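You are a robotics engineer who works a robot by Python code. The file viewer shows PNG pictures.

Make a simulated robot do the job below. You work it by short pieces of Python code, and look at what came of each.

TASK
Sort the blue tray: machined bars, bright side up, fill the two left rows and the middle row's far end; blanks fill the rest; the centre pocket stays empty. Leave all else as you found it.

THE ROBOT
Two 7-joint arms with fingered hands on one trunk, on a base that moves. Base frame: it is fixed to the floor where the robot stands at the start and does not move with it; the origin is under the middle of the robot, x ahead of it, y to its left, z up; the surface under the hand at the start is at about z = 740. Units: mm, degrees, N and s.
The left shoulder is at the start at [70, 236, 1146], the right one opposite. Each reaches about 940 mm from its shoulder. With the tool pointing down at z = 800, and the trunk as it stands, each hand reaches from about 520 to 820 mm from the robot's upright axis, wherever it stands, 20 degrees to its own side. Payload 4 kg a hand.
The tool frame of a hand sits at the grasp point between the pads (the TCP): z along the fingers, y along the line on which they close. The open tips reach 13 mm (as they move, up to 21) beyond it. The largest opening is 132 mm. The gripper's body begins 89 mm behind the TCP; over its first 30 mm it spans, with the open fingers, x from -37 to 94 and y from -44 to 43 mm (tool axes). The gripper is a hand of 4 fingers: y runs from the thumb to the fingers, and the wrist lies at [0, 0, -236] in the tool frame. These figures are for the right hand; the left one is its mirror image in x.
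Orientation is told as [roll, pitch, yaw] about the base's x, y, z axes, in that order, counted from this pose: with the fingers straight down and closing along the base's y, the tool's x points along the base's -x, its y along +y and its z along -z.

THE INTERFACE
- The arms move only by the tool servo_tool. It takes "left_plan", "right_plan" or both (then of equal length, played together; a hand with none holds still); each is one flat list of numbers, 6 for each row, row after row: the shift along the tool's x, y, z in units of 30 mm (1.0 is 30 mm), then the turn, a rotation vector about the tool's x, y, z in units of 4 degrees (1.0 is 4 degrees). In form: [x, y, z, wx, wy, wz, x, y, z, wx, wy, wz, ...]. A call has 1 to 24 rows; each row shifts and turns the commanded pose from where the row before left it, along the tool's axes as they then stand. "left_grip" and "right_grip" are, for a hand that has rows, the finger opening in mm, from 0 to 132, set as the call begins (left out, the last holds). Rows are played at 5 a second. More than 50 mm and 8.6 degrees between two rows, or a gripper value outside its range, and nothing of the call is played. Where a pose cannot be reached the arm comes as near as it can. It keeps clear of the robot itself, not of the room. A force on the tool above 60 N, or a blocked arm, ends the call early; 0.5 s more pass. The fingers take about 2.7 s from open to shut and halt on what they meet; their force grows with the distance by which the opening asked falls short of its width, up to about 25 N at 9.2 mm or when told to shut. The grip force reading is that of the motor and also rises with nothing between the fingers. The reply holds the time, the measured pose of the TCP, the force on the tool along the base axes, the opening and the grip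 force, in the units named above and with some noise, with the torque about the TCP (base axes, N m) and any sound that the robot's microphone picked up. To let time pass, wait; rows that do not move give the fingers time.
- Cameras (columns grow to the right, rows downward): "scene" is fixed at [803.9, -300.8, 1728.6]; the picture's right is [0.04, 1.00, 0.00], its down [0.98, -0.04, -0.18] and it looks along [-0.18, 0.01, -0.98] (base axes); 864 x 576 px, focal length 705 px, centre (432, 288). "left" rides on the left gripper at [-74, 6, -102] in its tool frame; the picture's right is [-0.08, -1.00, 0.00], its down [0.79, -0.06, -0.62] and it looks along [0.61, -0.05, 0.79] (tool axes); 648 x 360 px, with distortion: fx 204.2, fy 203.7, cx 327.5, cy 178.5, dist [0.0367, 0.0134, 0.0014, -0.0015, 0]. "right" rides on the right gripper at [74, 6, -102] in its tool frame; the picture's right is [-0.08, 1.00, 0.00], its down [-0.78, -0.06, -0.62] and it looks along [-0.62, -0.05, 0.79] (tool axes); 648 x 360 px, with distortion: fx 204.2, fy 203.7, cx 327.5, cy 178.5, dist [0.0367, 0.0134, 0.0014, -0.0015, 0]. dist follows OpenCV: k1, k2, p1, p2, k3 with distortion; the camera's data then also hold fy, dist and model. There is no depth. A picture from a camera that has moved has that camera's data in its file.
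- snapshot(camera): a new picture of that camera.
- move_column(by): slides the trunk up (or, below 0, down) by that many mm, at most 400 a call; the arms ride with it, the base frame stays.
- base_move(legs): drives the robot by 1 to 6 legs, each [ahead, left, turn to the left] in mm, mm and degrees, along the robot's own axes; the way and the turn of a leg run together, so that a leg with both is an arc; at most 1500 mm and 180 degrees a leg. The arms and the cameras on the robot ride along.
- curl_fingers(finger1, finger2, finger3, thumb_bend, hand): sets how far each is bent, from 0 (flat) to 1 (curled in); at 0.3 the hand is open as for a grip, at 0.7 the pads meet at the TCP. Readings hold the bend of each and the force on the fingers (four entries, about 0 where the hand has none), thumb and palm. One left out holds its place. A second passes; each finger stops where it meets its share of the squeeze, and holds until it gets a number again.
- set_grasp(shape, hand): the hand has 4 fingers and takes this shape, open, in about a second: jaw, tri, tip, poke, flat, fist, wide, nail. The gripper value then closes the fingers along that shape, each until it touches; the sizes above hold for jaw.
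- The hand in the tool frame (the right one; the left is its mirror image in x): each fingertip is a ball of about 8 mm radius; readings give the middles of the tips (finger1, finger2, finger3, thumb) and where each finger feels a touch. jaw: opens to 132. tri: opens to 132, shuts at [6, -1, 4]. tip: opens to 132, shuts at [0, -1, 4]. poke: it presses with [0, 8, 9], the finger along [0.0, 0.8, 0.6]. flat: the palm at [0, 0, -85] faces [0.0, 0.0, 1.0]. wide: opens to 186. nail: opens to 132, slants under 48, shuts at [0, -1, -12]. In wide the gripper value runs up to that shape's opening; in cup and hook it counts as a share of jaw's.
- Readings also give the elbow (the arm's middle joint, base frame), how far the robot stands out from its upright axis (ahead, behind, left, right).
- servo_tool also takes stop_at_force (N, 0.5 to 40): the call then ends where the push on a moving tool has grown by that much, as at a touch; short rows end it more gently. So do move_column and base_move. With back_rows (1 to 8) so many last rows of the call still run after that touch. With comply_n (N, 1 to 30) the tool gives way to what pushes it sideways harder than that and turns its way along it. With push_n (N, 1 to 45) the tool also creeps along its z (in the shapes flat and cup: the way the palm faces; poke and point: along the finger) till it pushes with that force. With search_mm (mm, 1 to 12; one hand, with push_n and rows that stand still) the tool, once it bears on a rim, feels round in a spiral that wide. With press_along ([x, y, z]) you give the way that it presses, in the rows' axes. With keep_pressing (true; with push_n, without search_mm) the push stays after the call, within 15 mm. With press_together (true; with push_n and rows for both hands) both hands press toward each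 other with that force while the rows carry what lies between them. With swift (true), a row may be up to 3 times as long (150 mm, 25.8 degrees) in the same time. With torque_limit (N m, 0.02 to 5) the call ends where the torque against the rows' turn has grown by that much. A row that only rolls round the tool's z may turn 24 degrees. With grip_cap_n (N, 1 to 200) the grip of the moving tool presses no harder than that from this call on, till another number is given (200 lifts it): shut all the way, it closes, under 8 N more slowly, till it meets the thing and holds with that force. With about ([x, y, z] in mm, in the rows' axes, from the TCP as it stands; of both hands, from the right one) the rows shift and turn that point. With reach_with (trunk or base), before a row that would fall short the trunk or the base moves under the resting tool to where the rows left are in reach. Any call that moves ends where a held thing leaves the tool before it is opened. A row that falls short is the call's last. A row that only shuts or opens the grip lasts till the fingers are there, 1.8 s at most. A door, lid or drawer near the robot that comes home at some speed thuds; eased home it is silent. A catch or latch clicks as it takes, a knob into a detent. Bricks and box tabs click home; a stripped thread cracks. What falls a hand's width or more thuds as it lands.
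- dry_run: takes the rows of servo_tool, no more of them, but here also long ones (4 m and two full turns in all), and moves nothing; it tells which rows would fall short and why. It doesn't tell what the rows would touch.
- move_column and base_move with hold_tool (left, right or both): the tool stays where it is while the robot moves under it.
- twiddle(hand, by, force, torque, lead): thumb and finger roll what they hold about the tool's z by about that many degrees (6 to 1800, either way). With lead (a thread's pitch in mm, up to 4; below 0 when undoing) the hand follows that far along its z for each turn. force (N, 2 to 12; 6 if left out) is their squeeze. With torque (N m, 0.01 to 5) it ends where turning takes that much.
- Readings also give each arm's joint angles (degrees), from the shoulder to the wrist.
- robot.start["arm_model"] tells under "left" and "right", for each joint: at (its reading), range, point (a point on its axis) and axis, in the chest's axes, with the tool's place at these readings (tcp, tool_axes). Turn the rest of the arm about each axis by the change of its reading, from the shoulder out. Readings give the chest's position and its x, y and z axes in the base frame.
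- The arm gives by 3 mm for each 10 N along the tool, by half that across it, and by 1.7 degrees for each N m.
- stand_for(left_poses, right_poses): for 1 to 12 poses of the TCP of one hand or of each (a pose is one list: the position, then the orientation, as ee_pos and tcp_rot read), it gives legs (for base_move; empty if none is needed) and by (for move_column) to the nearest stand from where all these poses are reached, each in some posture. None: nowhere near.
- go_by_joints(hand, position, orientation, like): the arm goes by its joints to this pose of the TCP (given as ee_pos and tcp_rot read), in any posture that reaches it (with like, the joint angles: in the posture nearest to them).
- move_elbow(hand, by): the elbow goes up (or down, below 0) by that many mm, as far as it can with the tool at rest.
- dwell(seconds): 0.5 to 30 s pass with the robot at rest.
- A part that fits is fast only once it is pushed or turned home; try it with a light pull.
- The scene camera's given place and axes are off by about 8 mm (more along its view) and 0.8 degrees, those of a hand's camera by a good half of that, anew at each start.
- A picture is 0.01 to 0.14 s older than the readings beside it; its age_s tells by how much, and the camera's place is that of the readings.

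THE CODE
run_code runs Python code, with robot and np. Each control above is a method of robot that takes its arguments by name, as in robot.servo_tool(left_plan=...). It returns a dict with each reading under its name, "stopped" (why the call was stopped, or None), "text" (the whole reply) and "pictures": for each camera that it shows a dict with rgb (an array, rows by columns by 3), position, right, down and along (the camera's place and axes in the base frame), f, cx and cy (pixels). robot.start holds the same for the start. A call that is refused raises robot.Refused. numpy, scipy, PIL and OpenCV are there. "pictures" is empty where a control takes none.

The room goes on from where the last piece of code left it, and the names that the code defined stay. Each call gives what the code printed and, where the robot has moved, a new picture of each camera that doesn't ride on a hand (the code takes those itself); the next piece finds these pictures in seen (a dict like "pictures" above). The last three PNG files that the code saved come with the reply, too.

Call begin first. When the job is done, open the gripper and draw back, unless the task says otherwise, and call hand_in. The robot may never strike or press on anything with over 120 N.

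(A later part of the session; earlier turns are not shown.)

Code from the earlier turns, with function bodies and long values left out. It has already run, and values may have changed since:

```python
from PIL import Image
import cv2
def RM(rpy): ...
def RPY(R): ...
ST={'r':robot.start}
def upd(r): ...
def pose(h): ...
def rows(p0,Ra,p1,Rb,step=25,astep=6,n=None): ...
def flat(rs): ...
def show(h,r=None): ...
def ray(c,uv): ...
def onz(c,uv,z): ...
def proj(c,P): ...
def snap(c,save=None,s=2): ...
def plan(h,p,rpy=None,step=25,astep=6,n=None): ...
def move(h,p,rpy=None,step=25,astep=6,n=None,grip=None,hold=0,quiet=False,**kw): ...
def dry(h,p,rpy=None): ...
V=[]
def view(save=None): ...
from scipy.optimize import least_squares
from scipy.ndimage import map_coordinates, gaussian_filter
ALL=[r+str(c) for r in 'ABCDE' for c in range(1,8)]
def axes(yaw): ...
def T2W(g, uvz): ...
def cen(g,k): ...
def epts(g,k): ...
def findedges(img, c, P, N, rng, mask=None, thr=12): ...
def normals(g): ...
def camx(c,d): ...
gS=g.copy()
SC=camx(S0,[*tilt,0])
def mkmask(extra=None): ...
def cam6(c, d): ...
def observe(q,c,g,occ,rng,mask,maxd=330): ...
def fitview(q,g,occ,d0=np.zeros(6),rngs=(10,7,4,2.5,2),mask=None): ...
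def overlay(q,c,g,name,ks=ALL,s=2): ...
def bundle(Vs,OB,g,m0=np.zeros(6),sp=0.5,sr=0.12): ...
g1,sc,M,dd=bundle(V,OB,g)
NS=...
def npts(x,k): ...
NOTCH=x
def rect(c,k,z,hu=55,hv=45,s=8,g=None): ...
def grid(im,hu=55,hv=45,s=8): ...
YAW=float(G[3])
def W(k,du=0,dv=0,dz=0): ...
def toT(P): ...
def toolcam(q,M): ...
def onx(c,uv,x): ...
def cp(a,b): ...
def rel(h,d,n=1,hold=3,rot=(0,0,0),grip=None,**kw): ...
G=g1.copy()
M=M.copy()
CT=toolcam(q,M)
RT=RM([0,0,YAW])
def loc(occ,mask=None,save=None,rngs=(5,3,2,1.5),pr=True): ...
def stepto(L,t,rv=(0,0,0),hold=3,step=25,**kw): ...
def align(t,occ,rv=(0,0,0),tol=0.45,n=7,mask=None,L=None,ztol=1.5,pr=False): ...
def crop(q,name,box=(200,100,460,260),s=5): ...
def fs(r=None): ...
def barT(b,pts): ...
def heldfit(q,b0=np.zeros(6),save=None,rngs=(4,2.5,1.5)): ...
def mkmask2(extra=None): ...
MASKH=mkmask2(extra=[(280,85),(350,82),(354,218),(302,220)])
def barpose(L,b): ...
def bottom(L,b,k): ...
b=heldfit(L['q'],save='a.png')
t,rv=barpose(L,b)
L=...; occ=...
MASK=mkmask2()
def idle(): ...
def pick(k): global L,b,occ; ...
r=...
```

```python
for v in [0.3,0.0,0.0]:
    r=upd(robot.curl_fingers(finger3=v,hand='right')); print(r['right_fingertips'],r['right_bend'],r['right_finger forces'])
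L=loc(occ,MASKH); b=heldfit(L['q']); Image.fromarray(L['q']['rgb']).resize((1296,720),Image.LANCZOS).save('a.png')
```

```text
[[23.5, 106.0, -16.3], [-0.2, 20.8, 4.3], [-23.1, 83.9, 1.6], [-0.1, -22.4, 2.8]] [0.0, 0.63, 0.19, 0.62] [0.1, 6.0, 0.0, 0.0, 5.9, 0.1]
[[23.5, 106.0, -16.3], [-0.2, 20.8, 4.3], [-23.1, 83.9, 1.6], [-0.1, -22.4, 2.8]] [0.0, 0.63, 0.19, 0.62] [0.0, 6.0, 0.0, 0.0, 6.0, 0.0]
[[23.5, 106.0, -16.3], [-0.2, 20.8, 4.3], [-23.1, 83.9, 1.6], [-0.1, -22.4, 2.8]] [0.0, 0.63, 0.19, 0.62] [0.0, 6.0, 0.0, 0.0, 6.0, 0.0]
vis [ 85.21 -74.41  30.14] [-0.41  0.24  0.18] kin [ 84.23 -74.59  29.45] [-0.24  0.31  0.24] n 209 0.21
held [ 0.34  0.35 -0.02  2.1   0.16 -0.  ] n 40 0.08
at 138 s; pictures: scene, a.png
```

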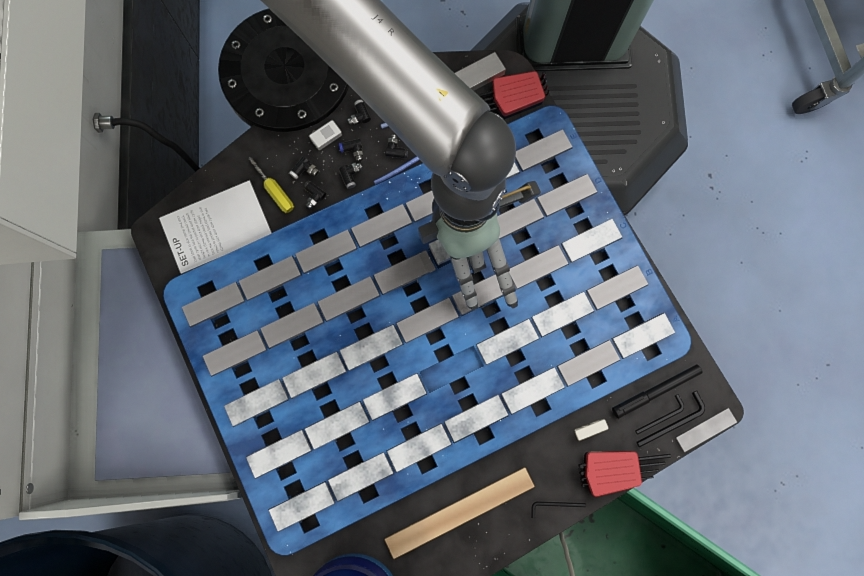

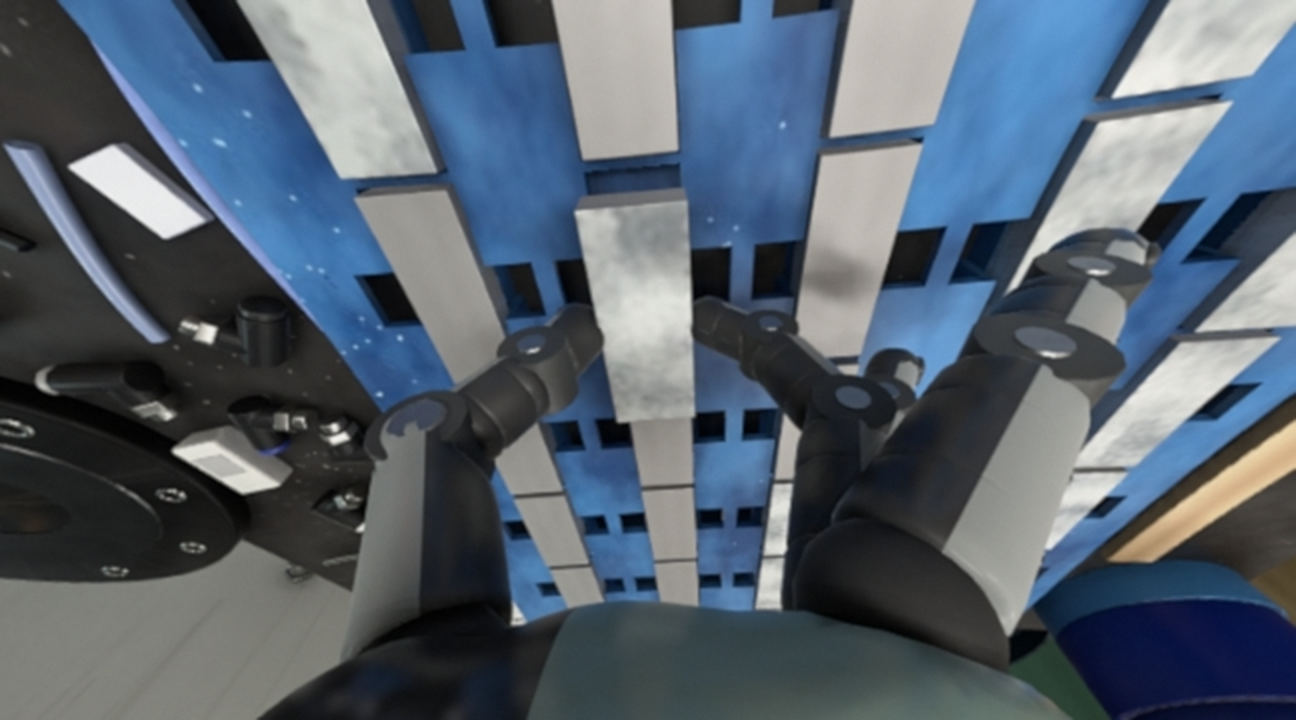

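```python
r=stepto(L,cen(G,'B4')+[0,0,28],step=15); fs()
L=align(cen(G,'B4')+[-b[0],-b[1]+0.3,12.5],occ,mask=MASKH,tol=0.6); fs(); print(ST['r']['right_fingertips'])
r=rel('right',[0,0,0],hold=4,grip=15); fs(); print(r['right_fingertips'],r['right_shape'])
idle(); fs()
L=loc(occ,MASKH); b=heldfit(L['q'],save='a.png'); print(barpose(L,b),bottom(L,b,'B4'))
```

```text
F [-0.06, 0.09, -0.93] M [0.01, -0.02, -0.03] w 117.2 ff [0.0, 5.9, 0.0, 0.0, 5.9, 0.0] tips [-0.2, 20.8, 4.3] [-0.1, -22.4, 2.8] touch [None, [0.7, 15.7, 4.6], None, [0.0, -13.8, 2.9]] | None
aligned 4 err [-0.42 -0.08 -0.52] rv [-0.11  0.17  0.06] F [-0.7, -0.3, -1.0]
F [0.0, 0.2, -0.91] M [0.02, 0.0, 0.0] w 117.2 ff [0.0, 5.9, 0.0, 0.0, 5.8, 0.0] tips [-0.2, 20.8, 4.3] [-0.1, -22.4, 2.8] touch [None, [0.3, 15.2, 5.1], None, [0.3, -14.5, 2.2]] | None
[[23.5, 106.0, -16.3], [-0.2, 20.8, 4.3], [-22.9, 85.0, 1.0], [-0.1, -22.4, 2.8]]
F [-0.13, -0.14, -0.8] M [0.03, 0.02, -0.01] w 25.0 ff [0.0, 10.7, 0.0, 0.1, 10.7, 0.0] tips [-0.2, 20.8, 4.3] [0.3, -22.0, 3.0] touch [None, [0.5, 14.7, 4.8], None, [0.3, -15.6, 3.8]] | None
[[22.9, 80.8, 1.5], [-0.2, 20.8, 4.3], [-22.7, 81.5, 1.5], [0.3, -22.0, 3.0]] tip
idle [22.8, 100.6, -11.3] [-22.6, 99.2, -10.5]
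F [-0.08, -0.18, -0.73] M [0.06, 0.0, 0.01] w 111.3 ff [0.1, 10.7, 0.0, 0.0, 10.6, 0.1] tips [-0.2, 20.8, 4.3] [0.3, -22.0, 3.0] touch [None, [-0.3, 15.4, 4.9], None, [0.3, -15.5, 4.3]] | None
vis [-0.78 74.46 12.02] [-0.13  0.16  0.04] kin [-1.12 75.33 11.65] [-0.06  0.02  0.09] n 222 0.23
held [0.29 0.16 0.39 0.9  0.26 0.01] n 39 0.14
(array([-0.4897556 , 74.61444201, 11.63532686]), array([0.76890401, 0.41651113, 0.04467689])) [-0.40265849 -0.24449056 -0.36371866]
at 148 s; pictures: scene, a.png
```

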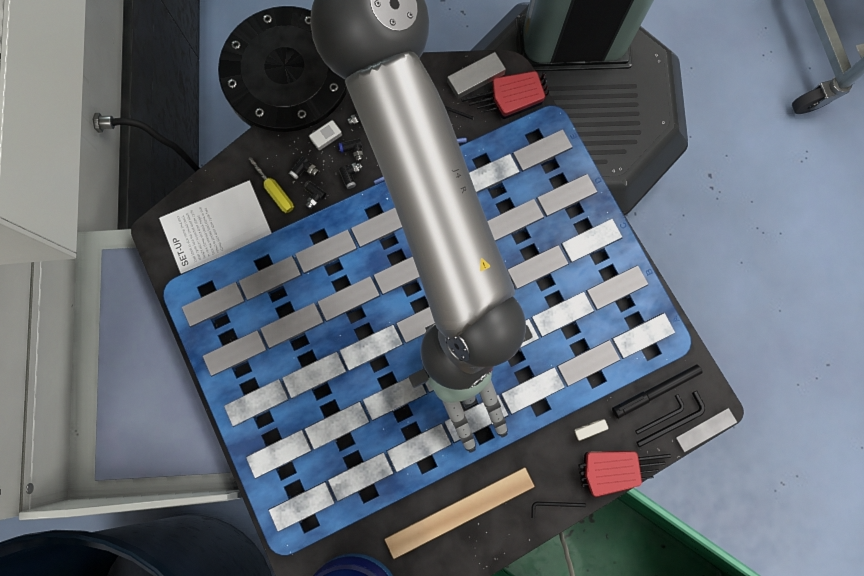

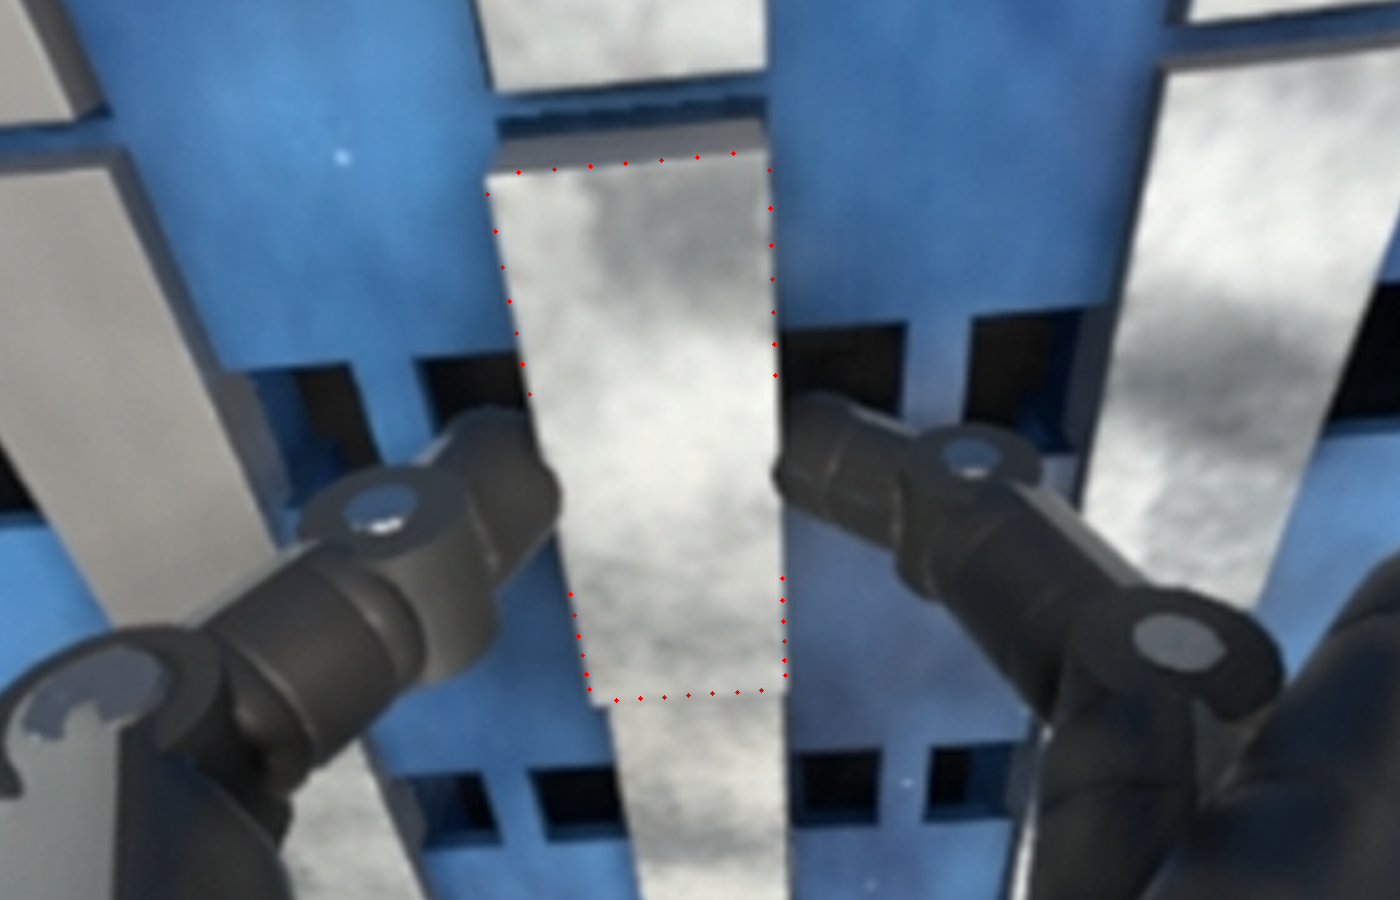

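```python
def insert(k):
    global L,b,occ
    C=cen(G,k)
    for att in range(4):
        off=barT([*b[:3],b[3]*0.7,b[4],b[5]],[0,0,12.])[0]
        L=align(C+[-off[0],-off[1],9.6+b[2]],occ,mask=MASKH,tol=0.35,ztol=0.9,rv=(0,0,-b[5]))
        b=heldfit(L['q'],b); bt=bottom(L,b,k); print('bottom',bt.round(2))
        r=rel('right',[-bt[0]*.5,-bt[1]*.5,bt[2]+6.2],n=4,hold=2,stop_at_force=2.5); fs()
        L=loc(occ,MASKH); b=heldfit(L['q'],b); t,rv=barpose(L,b); bt=bottom(L,b,k); print('bottom',bt.round(2),rv.round(2))
        if not r['stopped'] and bt[2]<-5.0 and abs(rv[1])<1.3 and abs(rv[0])<4: break
        print('on the rim? retry'); heldfit(L['q'],b,save='a.png')
        if abs(rv[1])>1.3: return False
        rel('right',[0,0,-3],n=2,hold=1)
    else: return False
    r=rel('right',[-bt[0]*.7,-bt[1]*.7,t[2]+0.3],n=7,hold=2,stop_at_force=3); fs()
    L=loc(occ,MASKH); b=heldfit(L['q'],b,save='a.png'); t,rv=barpose(L,b); print('bar',(t-C).round(2),rv.round(2))
    if t[2]>1.6 or abs(rv[1])>1.5: return False
    return release(k)
def release(k):
    global L,occ
    r=rel('right',[0,0,-0.5],hold=5,grip=32); fs()
    r=rel('right',[0,0,-8],n=4,hold=0); fs()
    r=rel('right',[0,0,-22],n=3,hold=3); fs()
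    occ=sorted(occ+[k])
    L=loc(occ,save='b.png'); return True
print(insert('B4'))
```

```text
aligned 6 err [ 0.15 -0.07  0.72] rv [ 0.01 -0.19  0.16] F [-0.2, -0.2, -0.4]
held [ 0.27  0.13  0.42  0.49  0.19 -0.03] n 39 0.15
bottom [ 0.07 -0.06 -1.71]
F [0.19, -0.01, -1.08] M [-0.04, -0.03, 0.0] w 112.3 ff [0.1, 10.7, 0.0, 0.1, 10.7, 0.0] tips [-0.2, 20.8, 4.3] [0.3, -22.0, 3.0] touch [None, [0.0, 15.0, 4.5], None, [0.4, -15.0, 3.2]] | None
vis [-0.17 74.75  5.19] [-0.15  0.3   0.14] kin [ 0.49 75.53  5.05] [-0.19  0.25  0.09] n 187 0.28
held [ 0.15  0.14  0.7   1.24  0.09 -0.02] n 40 0.13
bottom [ 0.06 -0.04 -7.51] [1.09 0.39 0.11]
F [-0.06, 0.37, -1.07] M [-0.03, 0.01, -0.03] w 112.3 ff [0.1, 10.8, 0.0, 0.1, 10.8, 0.0] tips [-0.2, 20.8, 4.3] [0.3, -22.0, 3.0] touch [None, [0.0, 15.3, 4.8], None, [-0.4, -14.5, 3.5]] | None
vis [-0.47 75.13  1.23] [-0.1   0.31  0.14] kin [-1.55 75.3   1.36] [-0.09  0.17  0.  ] n 181 0.24
held [-0.12  0.13  0.75  1.24 -0.92 -0.1 ] n 40 0.07
bar [-0.59  0.57  0.48] [ 1.14 -0.61  0.04]
F [0.57, 0.06, 0.63] M [0.01, -0.07, -0.02] w 32.8 ff [0.1, 1.1, 0.0, 0.0, 1.3, 0.1] tips [0.6, 22.9, 4.9] [0.4, -24.9, 2.7] touch [None, [0.2, 32.9, 6.2], None, [0.3, -34.4, 6.2]] | None
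F [0.2, -0.3, 0.9] M [0.0, -0.01, 0.02] w 33.3 ff [0.0, 0.1, 0.0, 0.0, 0.0, 0.1] tips [0.1, 24.4, 5.0] [-0.6, -25.5, 3.6] touch None | None
F [0.05, -0.17, -0.13] M [-0.01, 0.01, 0.0] w 33.3 ff [0.0, 0.0, 0.0, 0.0, 0.1, 0.1] tips [0.1, 24.4, 5.0] [-0.6, -25.5, 3.6] touch None | None
vis [ 0.18 74.1  31.42] [-0.24  0.34  0.1 ] kin [ 1.43 73.91 30.4 ] [-0.13  0.21  0.09] n 262 0.26
True
at 162 s; pictures: scene, a.png, b.png
```

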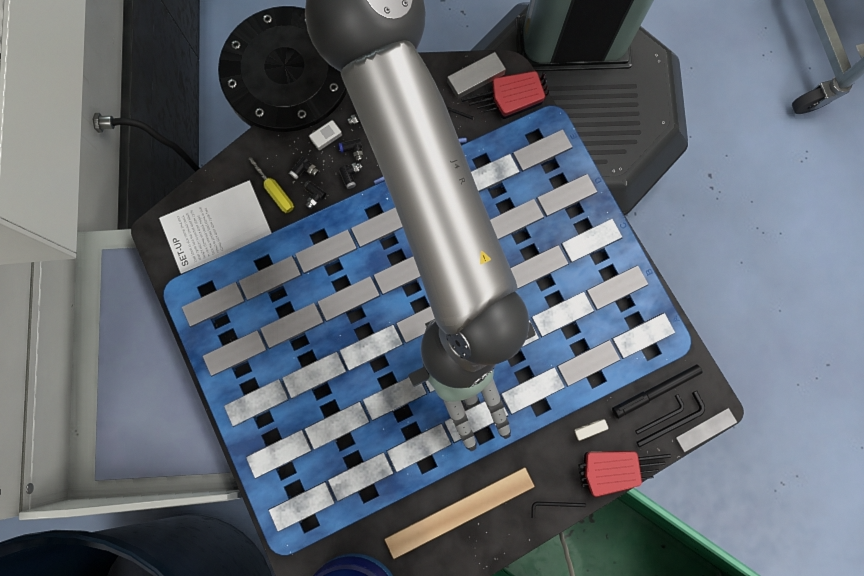

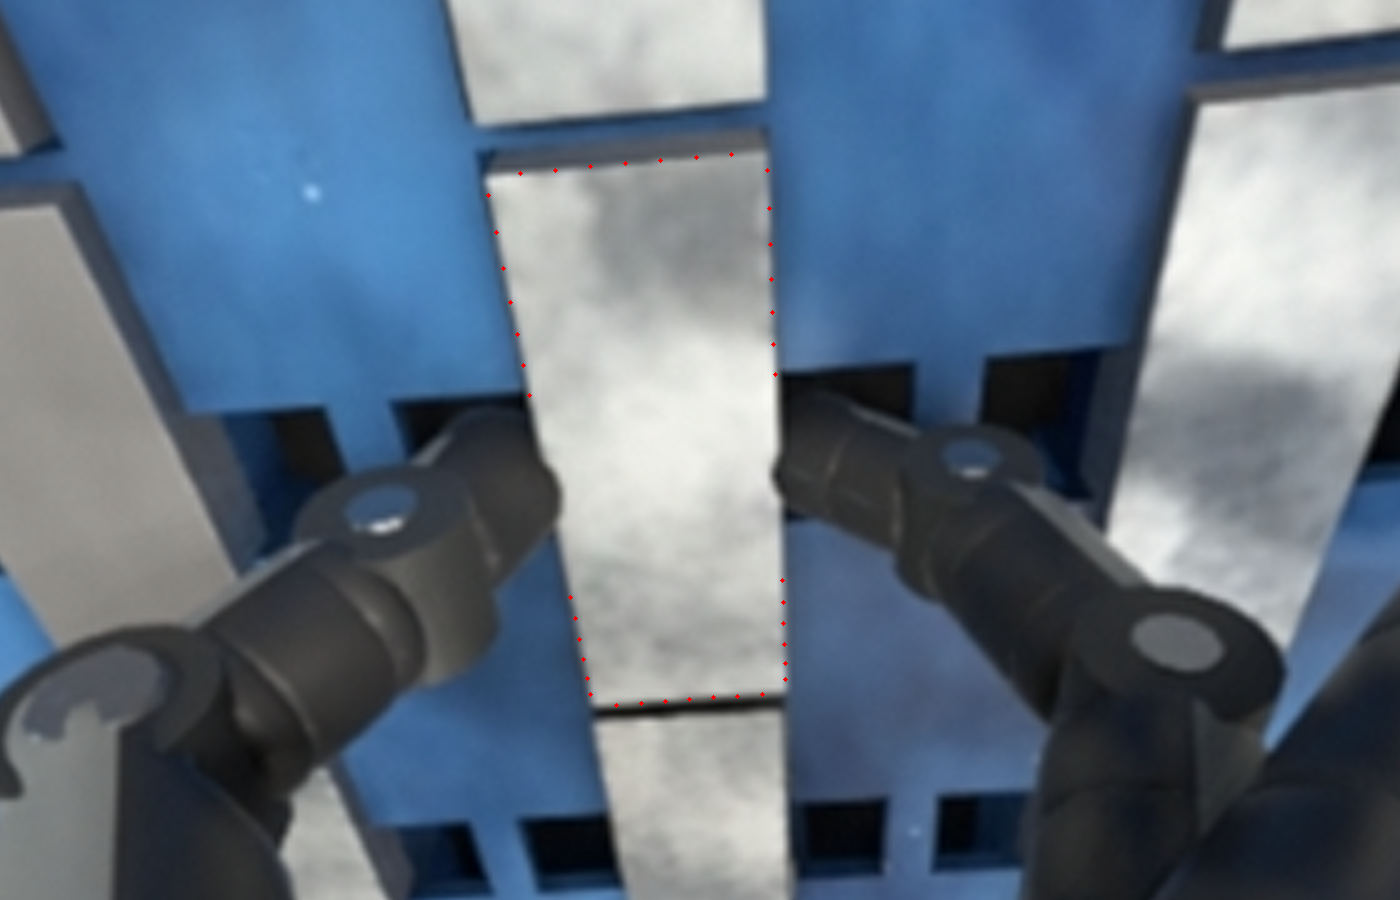

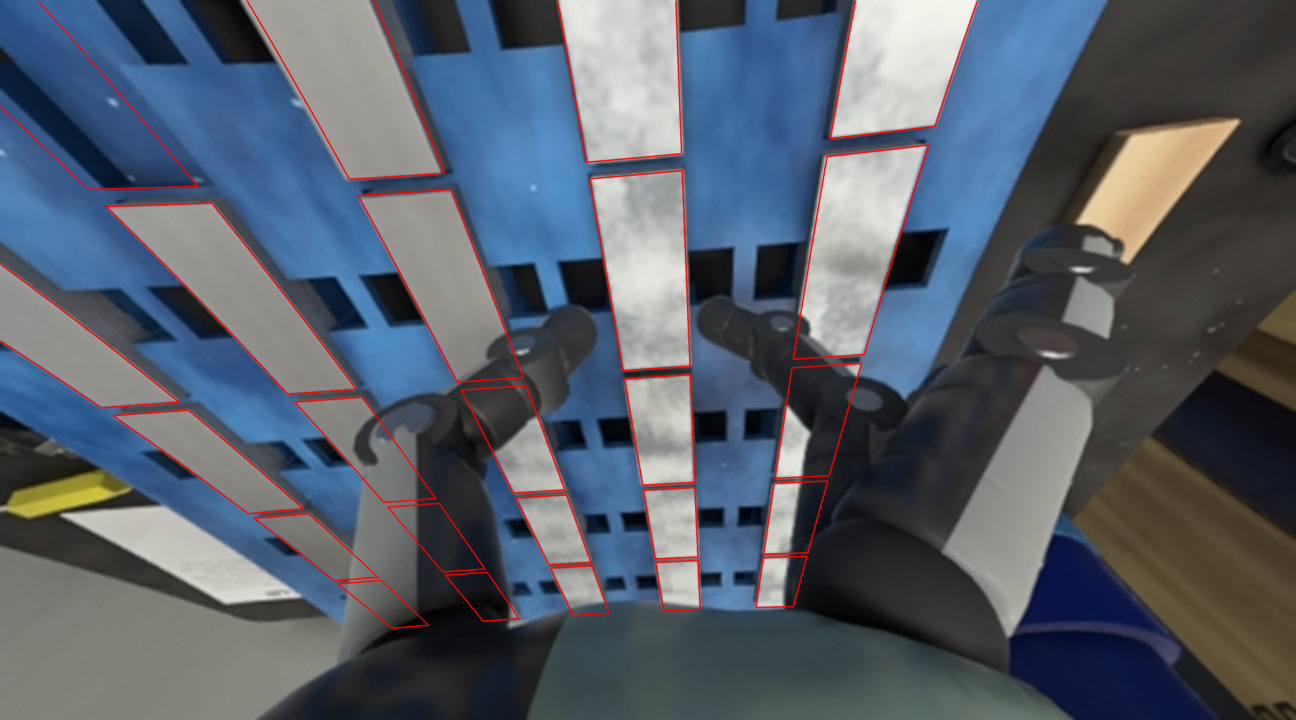

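```python
def tri(cs,uvs):
    A=np.zeros((3,3));B=np.zeros(3)
    for c,uv in zip(cs,uvs):
        d=ray(c,uv)[0];d/=np.linalg.norm(d);Pm_=np.eye(3)-np.outer(d,d);A+=Pm_;B+=Pm_@c['position']
    return np.linalg.solve(A,B)
CV=[cam6(q,M+d) for (q,ps),d in zip(V,dd)]
h2=lambda x,y:((x+.5)/2-.5,(y+.5)/2-.5)
for a,c in [((955,303),(1080,140)),((921,303),(1050,138)),((1006,210),(1168,8)),((905,275),(1025,122))]:
    print(toT(tri([CV[6],CV[0]],[h2(*a),h2(*c)]))[0]-cen(G,'A6'))
# scene camera, shifted to agree with the arm's frame
def sceneT(uv,dz):
    P=onz(SC,uv,760+dz)[0]; u,v=axes(gS[3]); d=P-gS[:3]; return np.array([d@u*sc,d@v*sc,dz])-cen(G,'A6')
for n,uv in [('white',(575,429)),('white',(605,420)),('white',(608,430)),('white',(578,440)),('pen',(613,409)),('pen',(617,417)),('pen',(700,368)),('red',(588,452)),('red',(640,453)),('hex',(637,432))]:
    print(n,sceneT(uv,-10).round(0))
r=stepto(L,cen(G,'A6')+[0,0,60],step=22); L=loc(occ,save='a.png',rngs=(7,5,3,2,1.5))
```

```text
[-62.21206105  89.00508143  -3.94090253]
[-58.85371964  71.12349027   0.33720852]
[-17.98489292  86.78710647   0.94910561]
[-55.5408017   72.90529464 -20.90753747]
white [-57.  71. -10.]
white [-15.  79. -10.]
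white [-17.  92. -10.]
white [-60.  86. -10.]
pen [  2.  70. -10.]
pen [  2.  82. -10.]
pen [136.  74. -10.]
red [-56. 106. -10.]
red [  7. 138. -10.]
hex [ 16. 112. -10.]
vis [169.55 148.75  59.77] [ 0.1  -0.26  0.02] kin [170.69 147.75  58.99] [ 0.11 -0.3   0.13] n 194 0.29
at 165 s; pictures: scene, a.png
```

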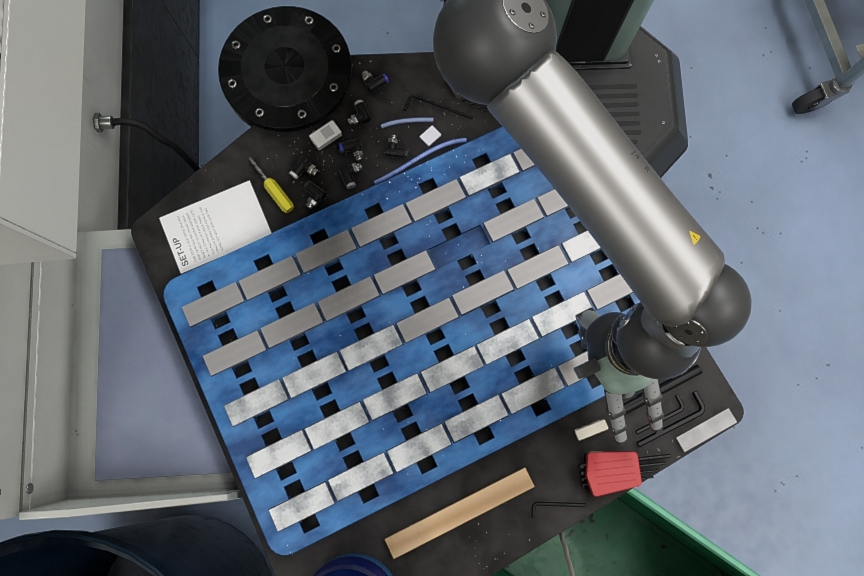

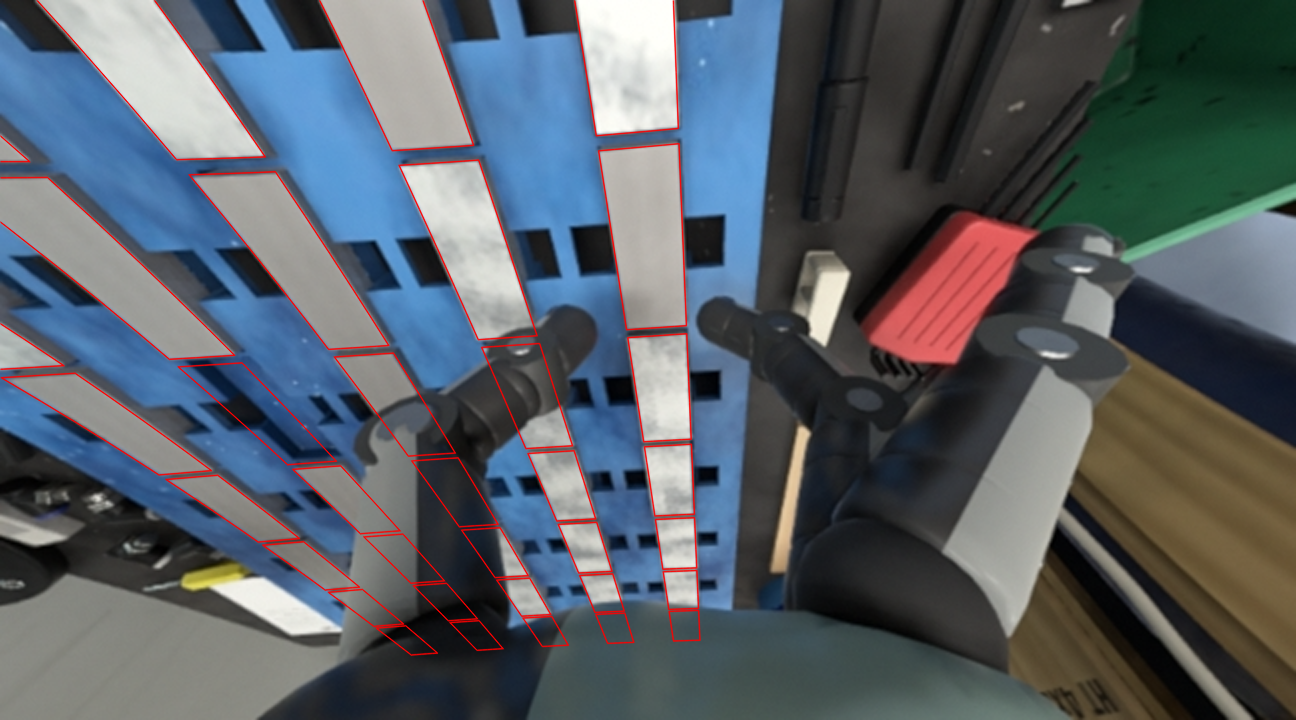

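```python
SG=1
def flip(sg):
    global SG,RT,L
    if sg==SG: return
    # turn about the tool's z: negative goes to the flipped pose
    ang=-180 if sg<0 else 180
    r=upd(robot.servo_tool(right_plan=flat([[0,0,0,0,0,ang/4/22]]*22+[[0]*6]*2))); show('right'); print(r['right_joint angles'])
    SG=sg; RT=RM([0,0,YAW+(180 if sg<0 else 0)])
print(ST['r']['right_joint angles'])
print(robot.dry_run(right_plan=flat([[0,0,0,0,0,-180/4/22]]*22))['text'])
r=stepto(L,cen(G,'A6')+[0,-20,65],step=22)
flip(-1)
L=loc(occ,save='a.png',rngs=(7,5,3,2,1.5))
for k in ['A6','D5','C7','B7']: print(k,dry('right',W(k),[0,0,YAW+180]).split('\n')[0])
```

```text
[102.8, 14.5, -117.3, 66.3, -72.8, 20.5, 118.3]
every row is in reach
right fingertips at the last pose, as now bent (base frame): [[651.0, -143.0, 836.0], [714.0, -90.0, 818.0], [637.0, -99.0, 831.0], [759.0, -70.0, 820.0]]
right t 170.5 pos [716.7, -87.2, 828.7] rot [0.2, 0.3, 113.8] F [-0.1, 0.5, 0.1] w 33.3 gf 0.1 stopped None
[109.3, 15.4, -127.3, 75.7, -63.3, 25.3, -53.6]
vis [170.36 130.73  63.92] [-0.11  0.58 -0.09] kin [170.89 131.82  63.95] [-0.16  0.41 -0.11] n 118 0.24
A6 every row is in reach
D5 every row is in reach
C7 every row is in reach
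B7 every row is in reach
at 171 s; pictures: scene, a.png
```

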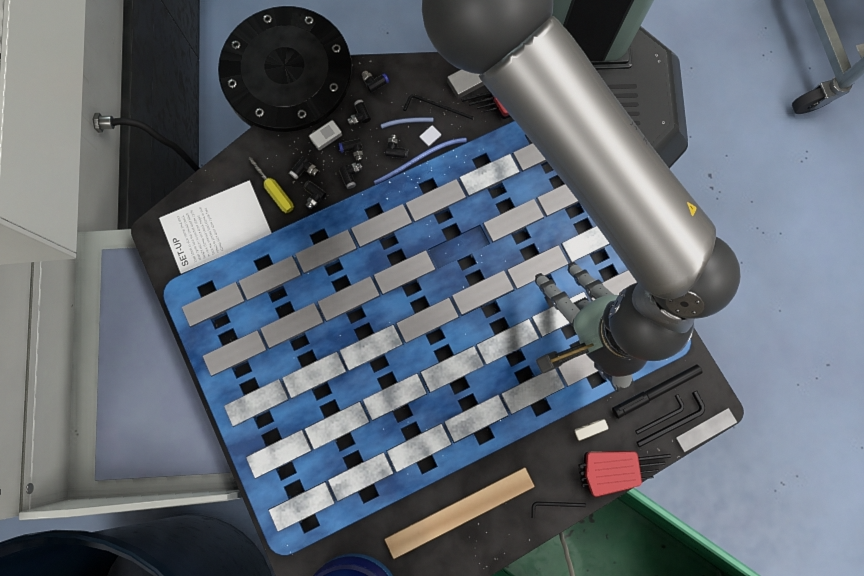

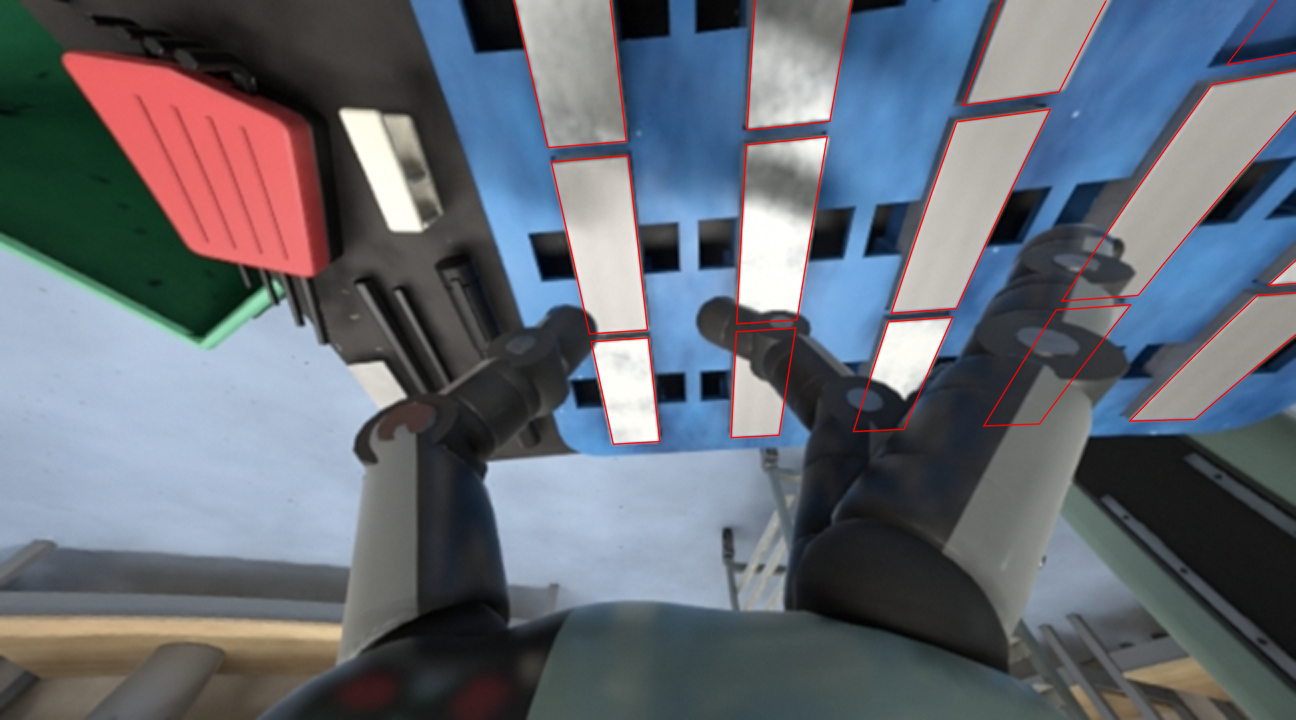

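```python
NL=np.concatenate([npts(NOTCH,k) for k in ALL]); u_,v_=axes(G[3]); NN=np.tile(NS[:,2:3]*u_+NS[:,3:4]*v_,(len(ALL),1))
def fitview(q,g,occ,d0=np.zeros(6),rngs=(10,7,4,2.5,2),mask=None):
    d=np.array(d0,float); mask=MASK if mask is None else mask
    imb=gaussian_filter(q['rgb'][...,2].astype(float),0.5); PN=T2W(g,NL)
    for rng in rngs:
        c=cam6(q,d); o=observe(q,c,g,occ,rng,mask)
        P=T2W(g,o['L']); e=o['e']; n=o['n']
        if rng<=3:
            keep=(np.linalg.norm(PN-c['position'],axis=1)<230)&((PN-c['position'])@c['along']>30)
            # only the near-vertical looks, where a bar does not hide the rim
            e2,n2,ok=findedges(imb,c,PN[keep],NN[keep],rng,mask,thr=20)
            P=np.r_[P,PN[keep][ok]]; e=np.r_[e,e2[ok]]; n=np.r_[n,n2[ok]]
        f=max(0.4,rng/5)
        def res(d):
            r=((proj(cam6(q,d),P)-e)*n).sum(1)
            return np.r_[np.sign(r)*f*np.sqrt(np.log1p((r/f)**2)),(d-d0)/np.r_[[2.]*3,[.15]*3]*0.5]
        s=least_squares(res,d); d=s.x
    return d,o,s.fun[:-6]
def pick(k):
    global occ,L,b
    C=cen(G,k)
    L=loc(occ,pr=False,rngs=(7,5,3,2,1.5))
    assert L['t'][2]>24
    r=stepto(L,C+[0,0,30],step=22,hold=2,right_grip=37); assert not r['stopped']
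    r=rel('right',[0,0,0],hold=2,grip=33)
    L=align(C+[0,0,15],occ,tol=0.6); assert np.abs(L['t']-C)[:2].max()<1.1
    r=rel('right',[0,0,L['t'][2]-2.5],n=9,hold=2,stop_at_force=3); fs()
    L=loc(occ); e=(C-L['t'])*SG; assert L['t'][2]<5, 'not down'
    r=rel('right',[0,0,0],hold=3,grip=30)
    r=rel('right',[e[0]*.8,e[1]*.6,L['t'][2]-0.3],n=4,hold=2,stop_at_force=3); fs()
    L=loc(occ); assert L['t'][2]<2.2 and np.abs(L['t']-C)[:2].max()<1.8
    r=rel('right',[0,0,0],hold=5,grip=12,grip_cap_n=12); fs(); print(r['right_fingertips'])
    assert r['right_finger forces'][4]>6
    occ=[x for x in occ if x!=k]
    r=rel('right',[0,0,-12],n=6,hold=0); fs()
    r=rel('right',[0,0,-18],n=3,hold=2); fs()
    idle()
    L=loc(occ,MASKH); b=heldfit(L['q'],save='a.png'); fs()
def insert(k):
    global L,b,occ
    C=cen(G,k)
    for att in range(4):
        off=barT([*b[:3],b[3]*0.7,b[4],b[5]],[0,0,12.])[0]*SG
        L=align(C+[-off[0],-off[1],9.6+b[2]],occ,mask=MASKH,tol=0.35,ztol=0.9,rv=(0,0,-b[5]))
        b=heldfit(L['q'],b); bt=bottom(L,b,k); print('bottom',bt.round(2))
        r=rel('right',[-bt[0]*.5*SG,-bt[1]*.5*SG,bt[2]+6.2],n=4,hold=2,stop_at_force=2.5); fs()
        L=loc(occ,MASKH); b=heldfit(L['q'],b); t,rv=barpose(L,b); bt=bottom(L,b,k); print('bottom',bt.round(2),rv.round(2))
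        if not r['stopped'] and bt[2]<-5.0 and abs(rv[1])<1.3 and abs(rv[0])<4: break
        print('on the rim? retry'); heldfit(L['q'],b,save='a.png')
        if abs(rv[1])>1.3: return False
        rel('right',[0,0,-3],n=2,hold=1)
    else: return False
    r=rel('right',[-bt[0]*.7*SG,-bt[1]*.7*SG,t[2]+0.3],n=7,hold=2,stop_at_force=3); fs()
    L=loc(occ,MASKH); b=heldfit(L['q'],b,save='a.png'); t,rv=barpose(L,b); print('bar',(t-C).round(2),rv.round(2))
    if t[2]>1.6 or abs(rv[1])>1.5: return False
    return release(k)
def carry(k):
    global L,b
    r=stepto(L,cen(G,k)+[0,0,28],step=15); fs(); assert not r['stopped']
    L=loc(occ,MASKH,rngs=(7,5,3,2,1.5))
    L=align(cen(G,k)+[-b[0]*SG,-b[1]*SG,15],occ,mask=MASKH,tol=1.0); b=heldfit(L['q'],b); print(ST['r']['right_fingertips'])
L=loc(occ)
pick('A6')
```

```text
vis [170.41 130.73  64.03] [-0.09  0.54 -0.08] kin [170.89 131.82  63.95] [-0.16  0.41 -0.11] n 172 0.18
aligned 2 err [-0.12 -0.42  0.21] rv [ 0.1   0.19 -0.03] F [-0.1, 0.1, -0.2]
F [-0.53, -0.34, 0.64] M [-0.03, 0.0, 0.0] w 31.8 ff [0.1, 0.1, 0.0, 0.0, 1.1, 0.0] tips [-0.3, 24.7, 5.7] [0.0, -25.5, 3.3] touch [None, None, None, [-0.3, -33.9, 6.7]] | None
vis [170.55 149.25   2.61] [ 0.07  0.17 -0.06] kin [171.57 149.25   2.73] [ 0.04  0.05 -0.09] n 153 0.27
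F [0.9, 0.0, 0.8] M [-0.01, 0.01, -0.03] w 30.2 ff [0.0, 1.0, 0.0, 0.1, 0.6, 0.0] tips [-0.3, 22.5, 4.4] [0.1, -25.5, 3.2] touch [None, [0.5, 30.1, 5.8], None, [0.4, -25.0, 4.9]] | stopped in row 4 (right hand): the force on the tool changed by as much as was asked; the commanded pose now lies on the row's line, as far along as the tool got
vis [171.3  149.09   1.2 ] [ 0.02  0.25 -0.16] kin [173.   150.56   0.73] [-0.    0.12 -0.15] n 148 0.27
F [-0.57, -0.06, 0.36] M [-0.1, 0.16, 0.02] w 27.5 ff [2.6, 8.9, 2.3, 0.0, 12.4, 0.0] tips [-0.1, 18.9, 4.0] [-0.2, -22.7, 2.1] touch [[22.5, 87.1, 2.7], [-0.2, 13.9, 3.8], [-22.5, 86.8, 2.2], [0.5, -15.9, 2.6]] | None
[[23.4, 90.9, -3.0], [-0.1, 18.9, 4.0], [-22.9, 90.4, -3.4], [-0.2, -22.7, 2.1]]
F [0.8, 0.4, -0.6] M [0.04, 0.01, -0.01] w 26.9 ff [0.0, 10.4, 0.1, 0.0, 10.4, 0.0] tips [-0.4, 20.1, 5.6] [-0.4, -21.9, 3.0] touch [None, [-0.2, 14.6, 5.1], None, [0.6, -14.2, 3.5]] | None
F [0.21, 0.0, -0.26] M [0.0, 0.02, 0.0] w 26.9 ff [0.1, 10.4, 0.0, 0.0, 10.4, 0.0] tips [-0.4, 20.1, 5.6] [-0.4, -21.9, 3.0] touch [None, [0.4, 14.9, 4.6], None, [0.2, -14.5, 3.4]] | None
idle [23.4, 96.3, -7.4] [-23.5, 95.7, -8.0]
vis [170.34 148.23  30.83] [ 0.1  -0.14 -0.01] kin [171.56 148.29  30.04] [-0.03 -0.19  0.07] n 141 0.24
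held [-0.1   0.35  0.58  4.67  0.36  0.02] n 29 0.1
F [0.11, 0.01, -0.8] M [-0.01, -0.03, 0.0] w 105.7 ff [0.0, 10.4, 0.1, 0.1, 10.4, 0.0] tips [-0.4, 20.1, 5.6] [-0.4, -21.9, 3.0] touch [None, [-0.1, 14.6, 5.3], None, [-0.5, -15.2, 2.1]] | None
at 185 s; pictures: scene, a.png
```

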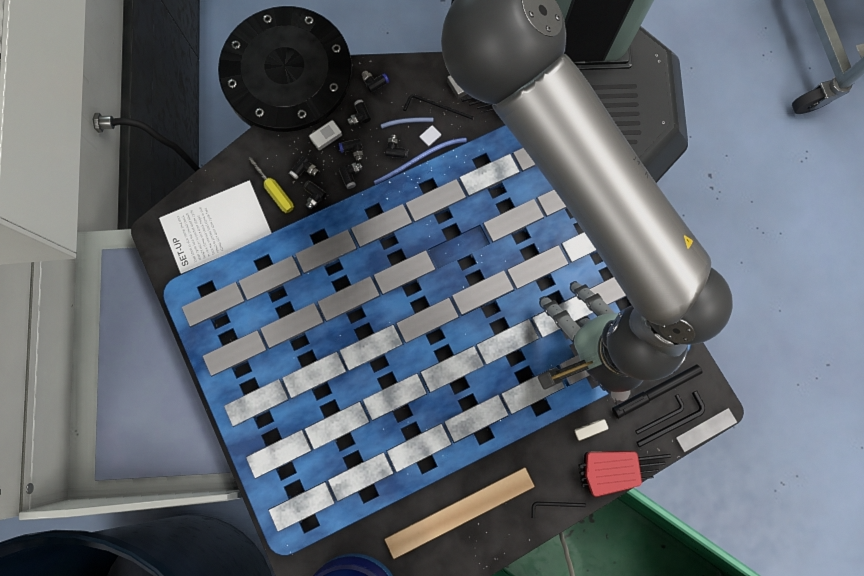

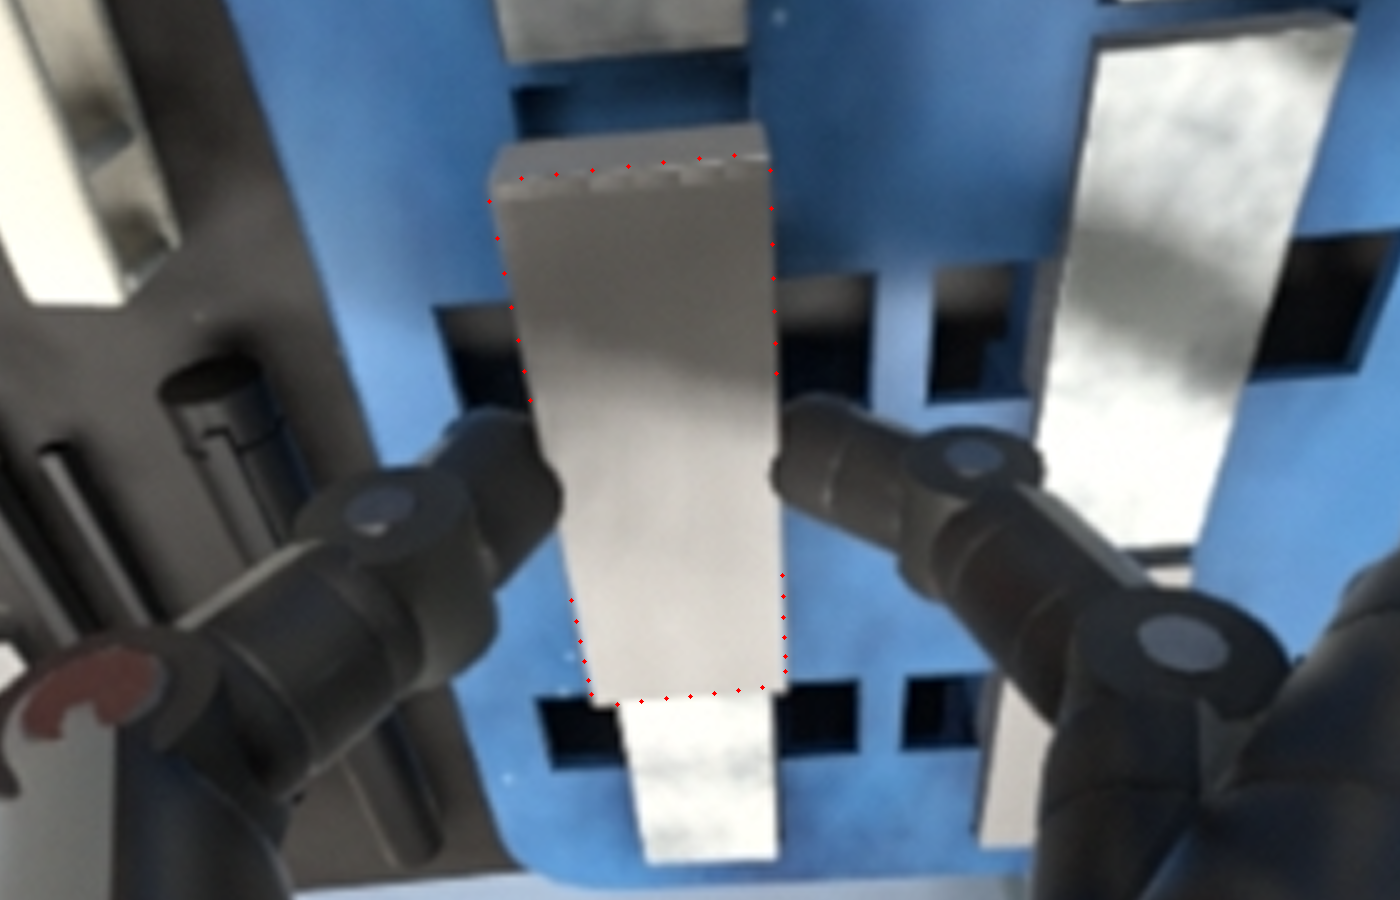

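```python
def heldfit(q,b0=None,save=None,rngs=(4,2.5,1.5)):
    b=np.array([0,0,0,1.5,0,0.]) if b0 is None else np.array(b0,float)
    rgb=q['rgb'].astype(float); red=gaussian_filter(rgb[...,0],0.5)
    grey=gaussian_filter(rgb[...,0]-0.45*rgb[...,2],0.5)
    Lh,Wh=G[6]/2,G[7]/2
    side=np.array([(s*Lh,e*Wh,0) for e in (-1,1) for s in (.92,.85,.75,.65,.55,.45,.35,-.5,-.58,-.66,-.75,-.85,-.93)]); sideN=np.c_[0*side[:,0],np.sign(side[:,1]),0*side[:,0]]
    sv=np.array([-.75,-.5,-.25,0,.25,.5,.75])*Wh; o=np.ones(7)
    nb=np.c_[Lh*o,sv,12*o]; nt=np.c_[Lh*o,sv,0*o]; ft=np.c_[-Lh*o,sv,0*o]; X=np.c_[o,0*o,0*o]
    shadow=map_coordinates(red,proj(CT,barT(b,[[Lh-6,0,0]]))[:,::-1].T,order=1)[0]<1.15*map_coordinates(red,proj(CT,barT(b,[[Lh,0,6]]))[:,::-1].T,order=1)[0]
    for rng in rngs:
        parts=[(side,)+findedges(grey,CT,barT(b,side),sideN,rng,None,thr=6),(nb,)+findedges(grey,CT,barT(b,nb),X,rng,None,thr=4)]
        if not shadow: parts.append((nt,)+findedges(red,CT,barT(b,nt),X,rng,None,thr=8))
        f1=findedges(red,CT,barT(b,ft),-X,min(rng,2),None,thr=8); f2=findedges(-red,CT,barT(b,ft),-X,min(rng,2),None,thr=8)
        parts.append((ft,)+(f1 if f1[2].sum()>=f2[2].sum() else f2))
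        Lp=np.concatenate([p[0][p[3]] for p in parts]); e=np.concatenate([p[1][p[3]] for p in parts]); n=np.concatenate([p[2][p[3]] for p in parts])
        s=least_squares(lambda b:np.r_[((proj(CT,barT(b,Lp))-e)*n).sum(1),(b[3]-1.5)*0.15,b[4]*0.1],b,loss='cauchy',f_scale=0.4); b=s.x
    print('held',b.round(2),'n',[int(p[3].sum()) for p in parts],np.median(np.abs(s.fun)).round(2))
    if save:
        S=5;im=cv2.resize(q['rgb'],None,fx=S,fy=S,interpolation=cv2.INTER_CUBIC).copy()
        for p in (proj(CT,barT(b,np.r_[side,nb,nt,ft]))+.5)*S-.5: cv2.circle(im,(int(p[0]),int(p[1])),2,(255,0,0),-1)
        Image.fromarray(im[70*S:250*S,190*S:470*S]).save(save)
    return b
b=heldfit(L['q'])
carry('D5'); b=heldfit(L['q'],save='a.png'); print(barpose(L,b),bottom(L,b,'D5'))
```

```text
held [-0.13  0.22  0.2  -0.18  0.58  0.06] n [26, 7, 5] 0.05
F [-0.18, -0.21, -0.69] M [0.03, 0.0, 0.01] w 109.0 ff [0.0, 10.3, 0.1, 0.1, 10.3, 0.0] tips [-0.4, 20.1, 5.6] [-0.4, -21.9, 3.0] touch [None, [-0.4, 15.5, 4.8], None, [0.5, -14.3, 3.6]] | None
vis [ 88.45 -73.7   28.93] [-0.19  0.13 -0.  ] kin [ 88.62 -73.97  28.86] [-0.27 -0.   -0.06] n 286 0.24
aligned 1 err [ 0.47 -0.64  0.3 ] rv [-0.21  0.18  0.  ] F [-0.5, -0.9, -0.8]
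held [-0.1   0.28  0.59  1.26  0.71  0.09] n [26, 7, 1] 0.04
[[22.7, 98.5, -8.6], [-0.4, 20.1, 5.6], [-23.6, 99.1, -9.0], [-0.4, -21.9, 3.0]]
held [-0.1   0.28  0.59  1.26  0.71  0.09] n [26, 7, 1] 0.04
(array([ 86.03664738, -75.39169883,  14.71136635]), array([1.04799275, 0.89372465, 0.08410923])) [ 0.24099174 -0.47472386  2.71462226]
at 190 s; pictures: scene, a.png
```

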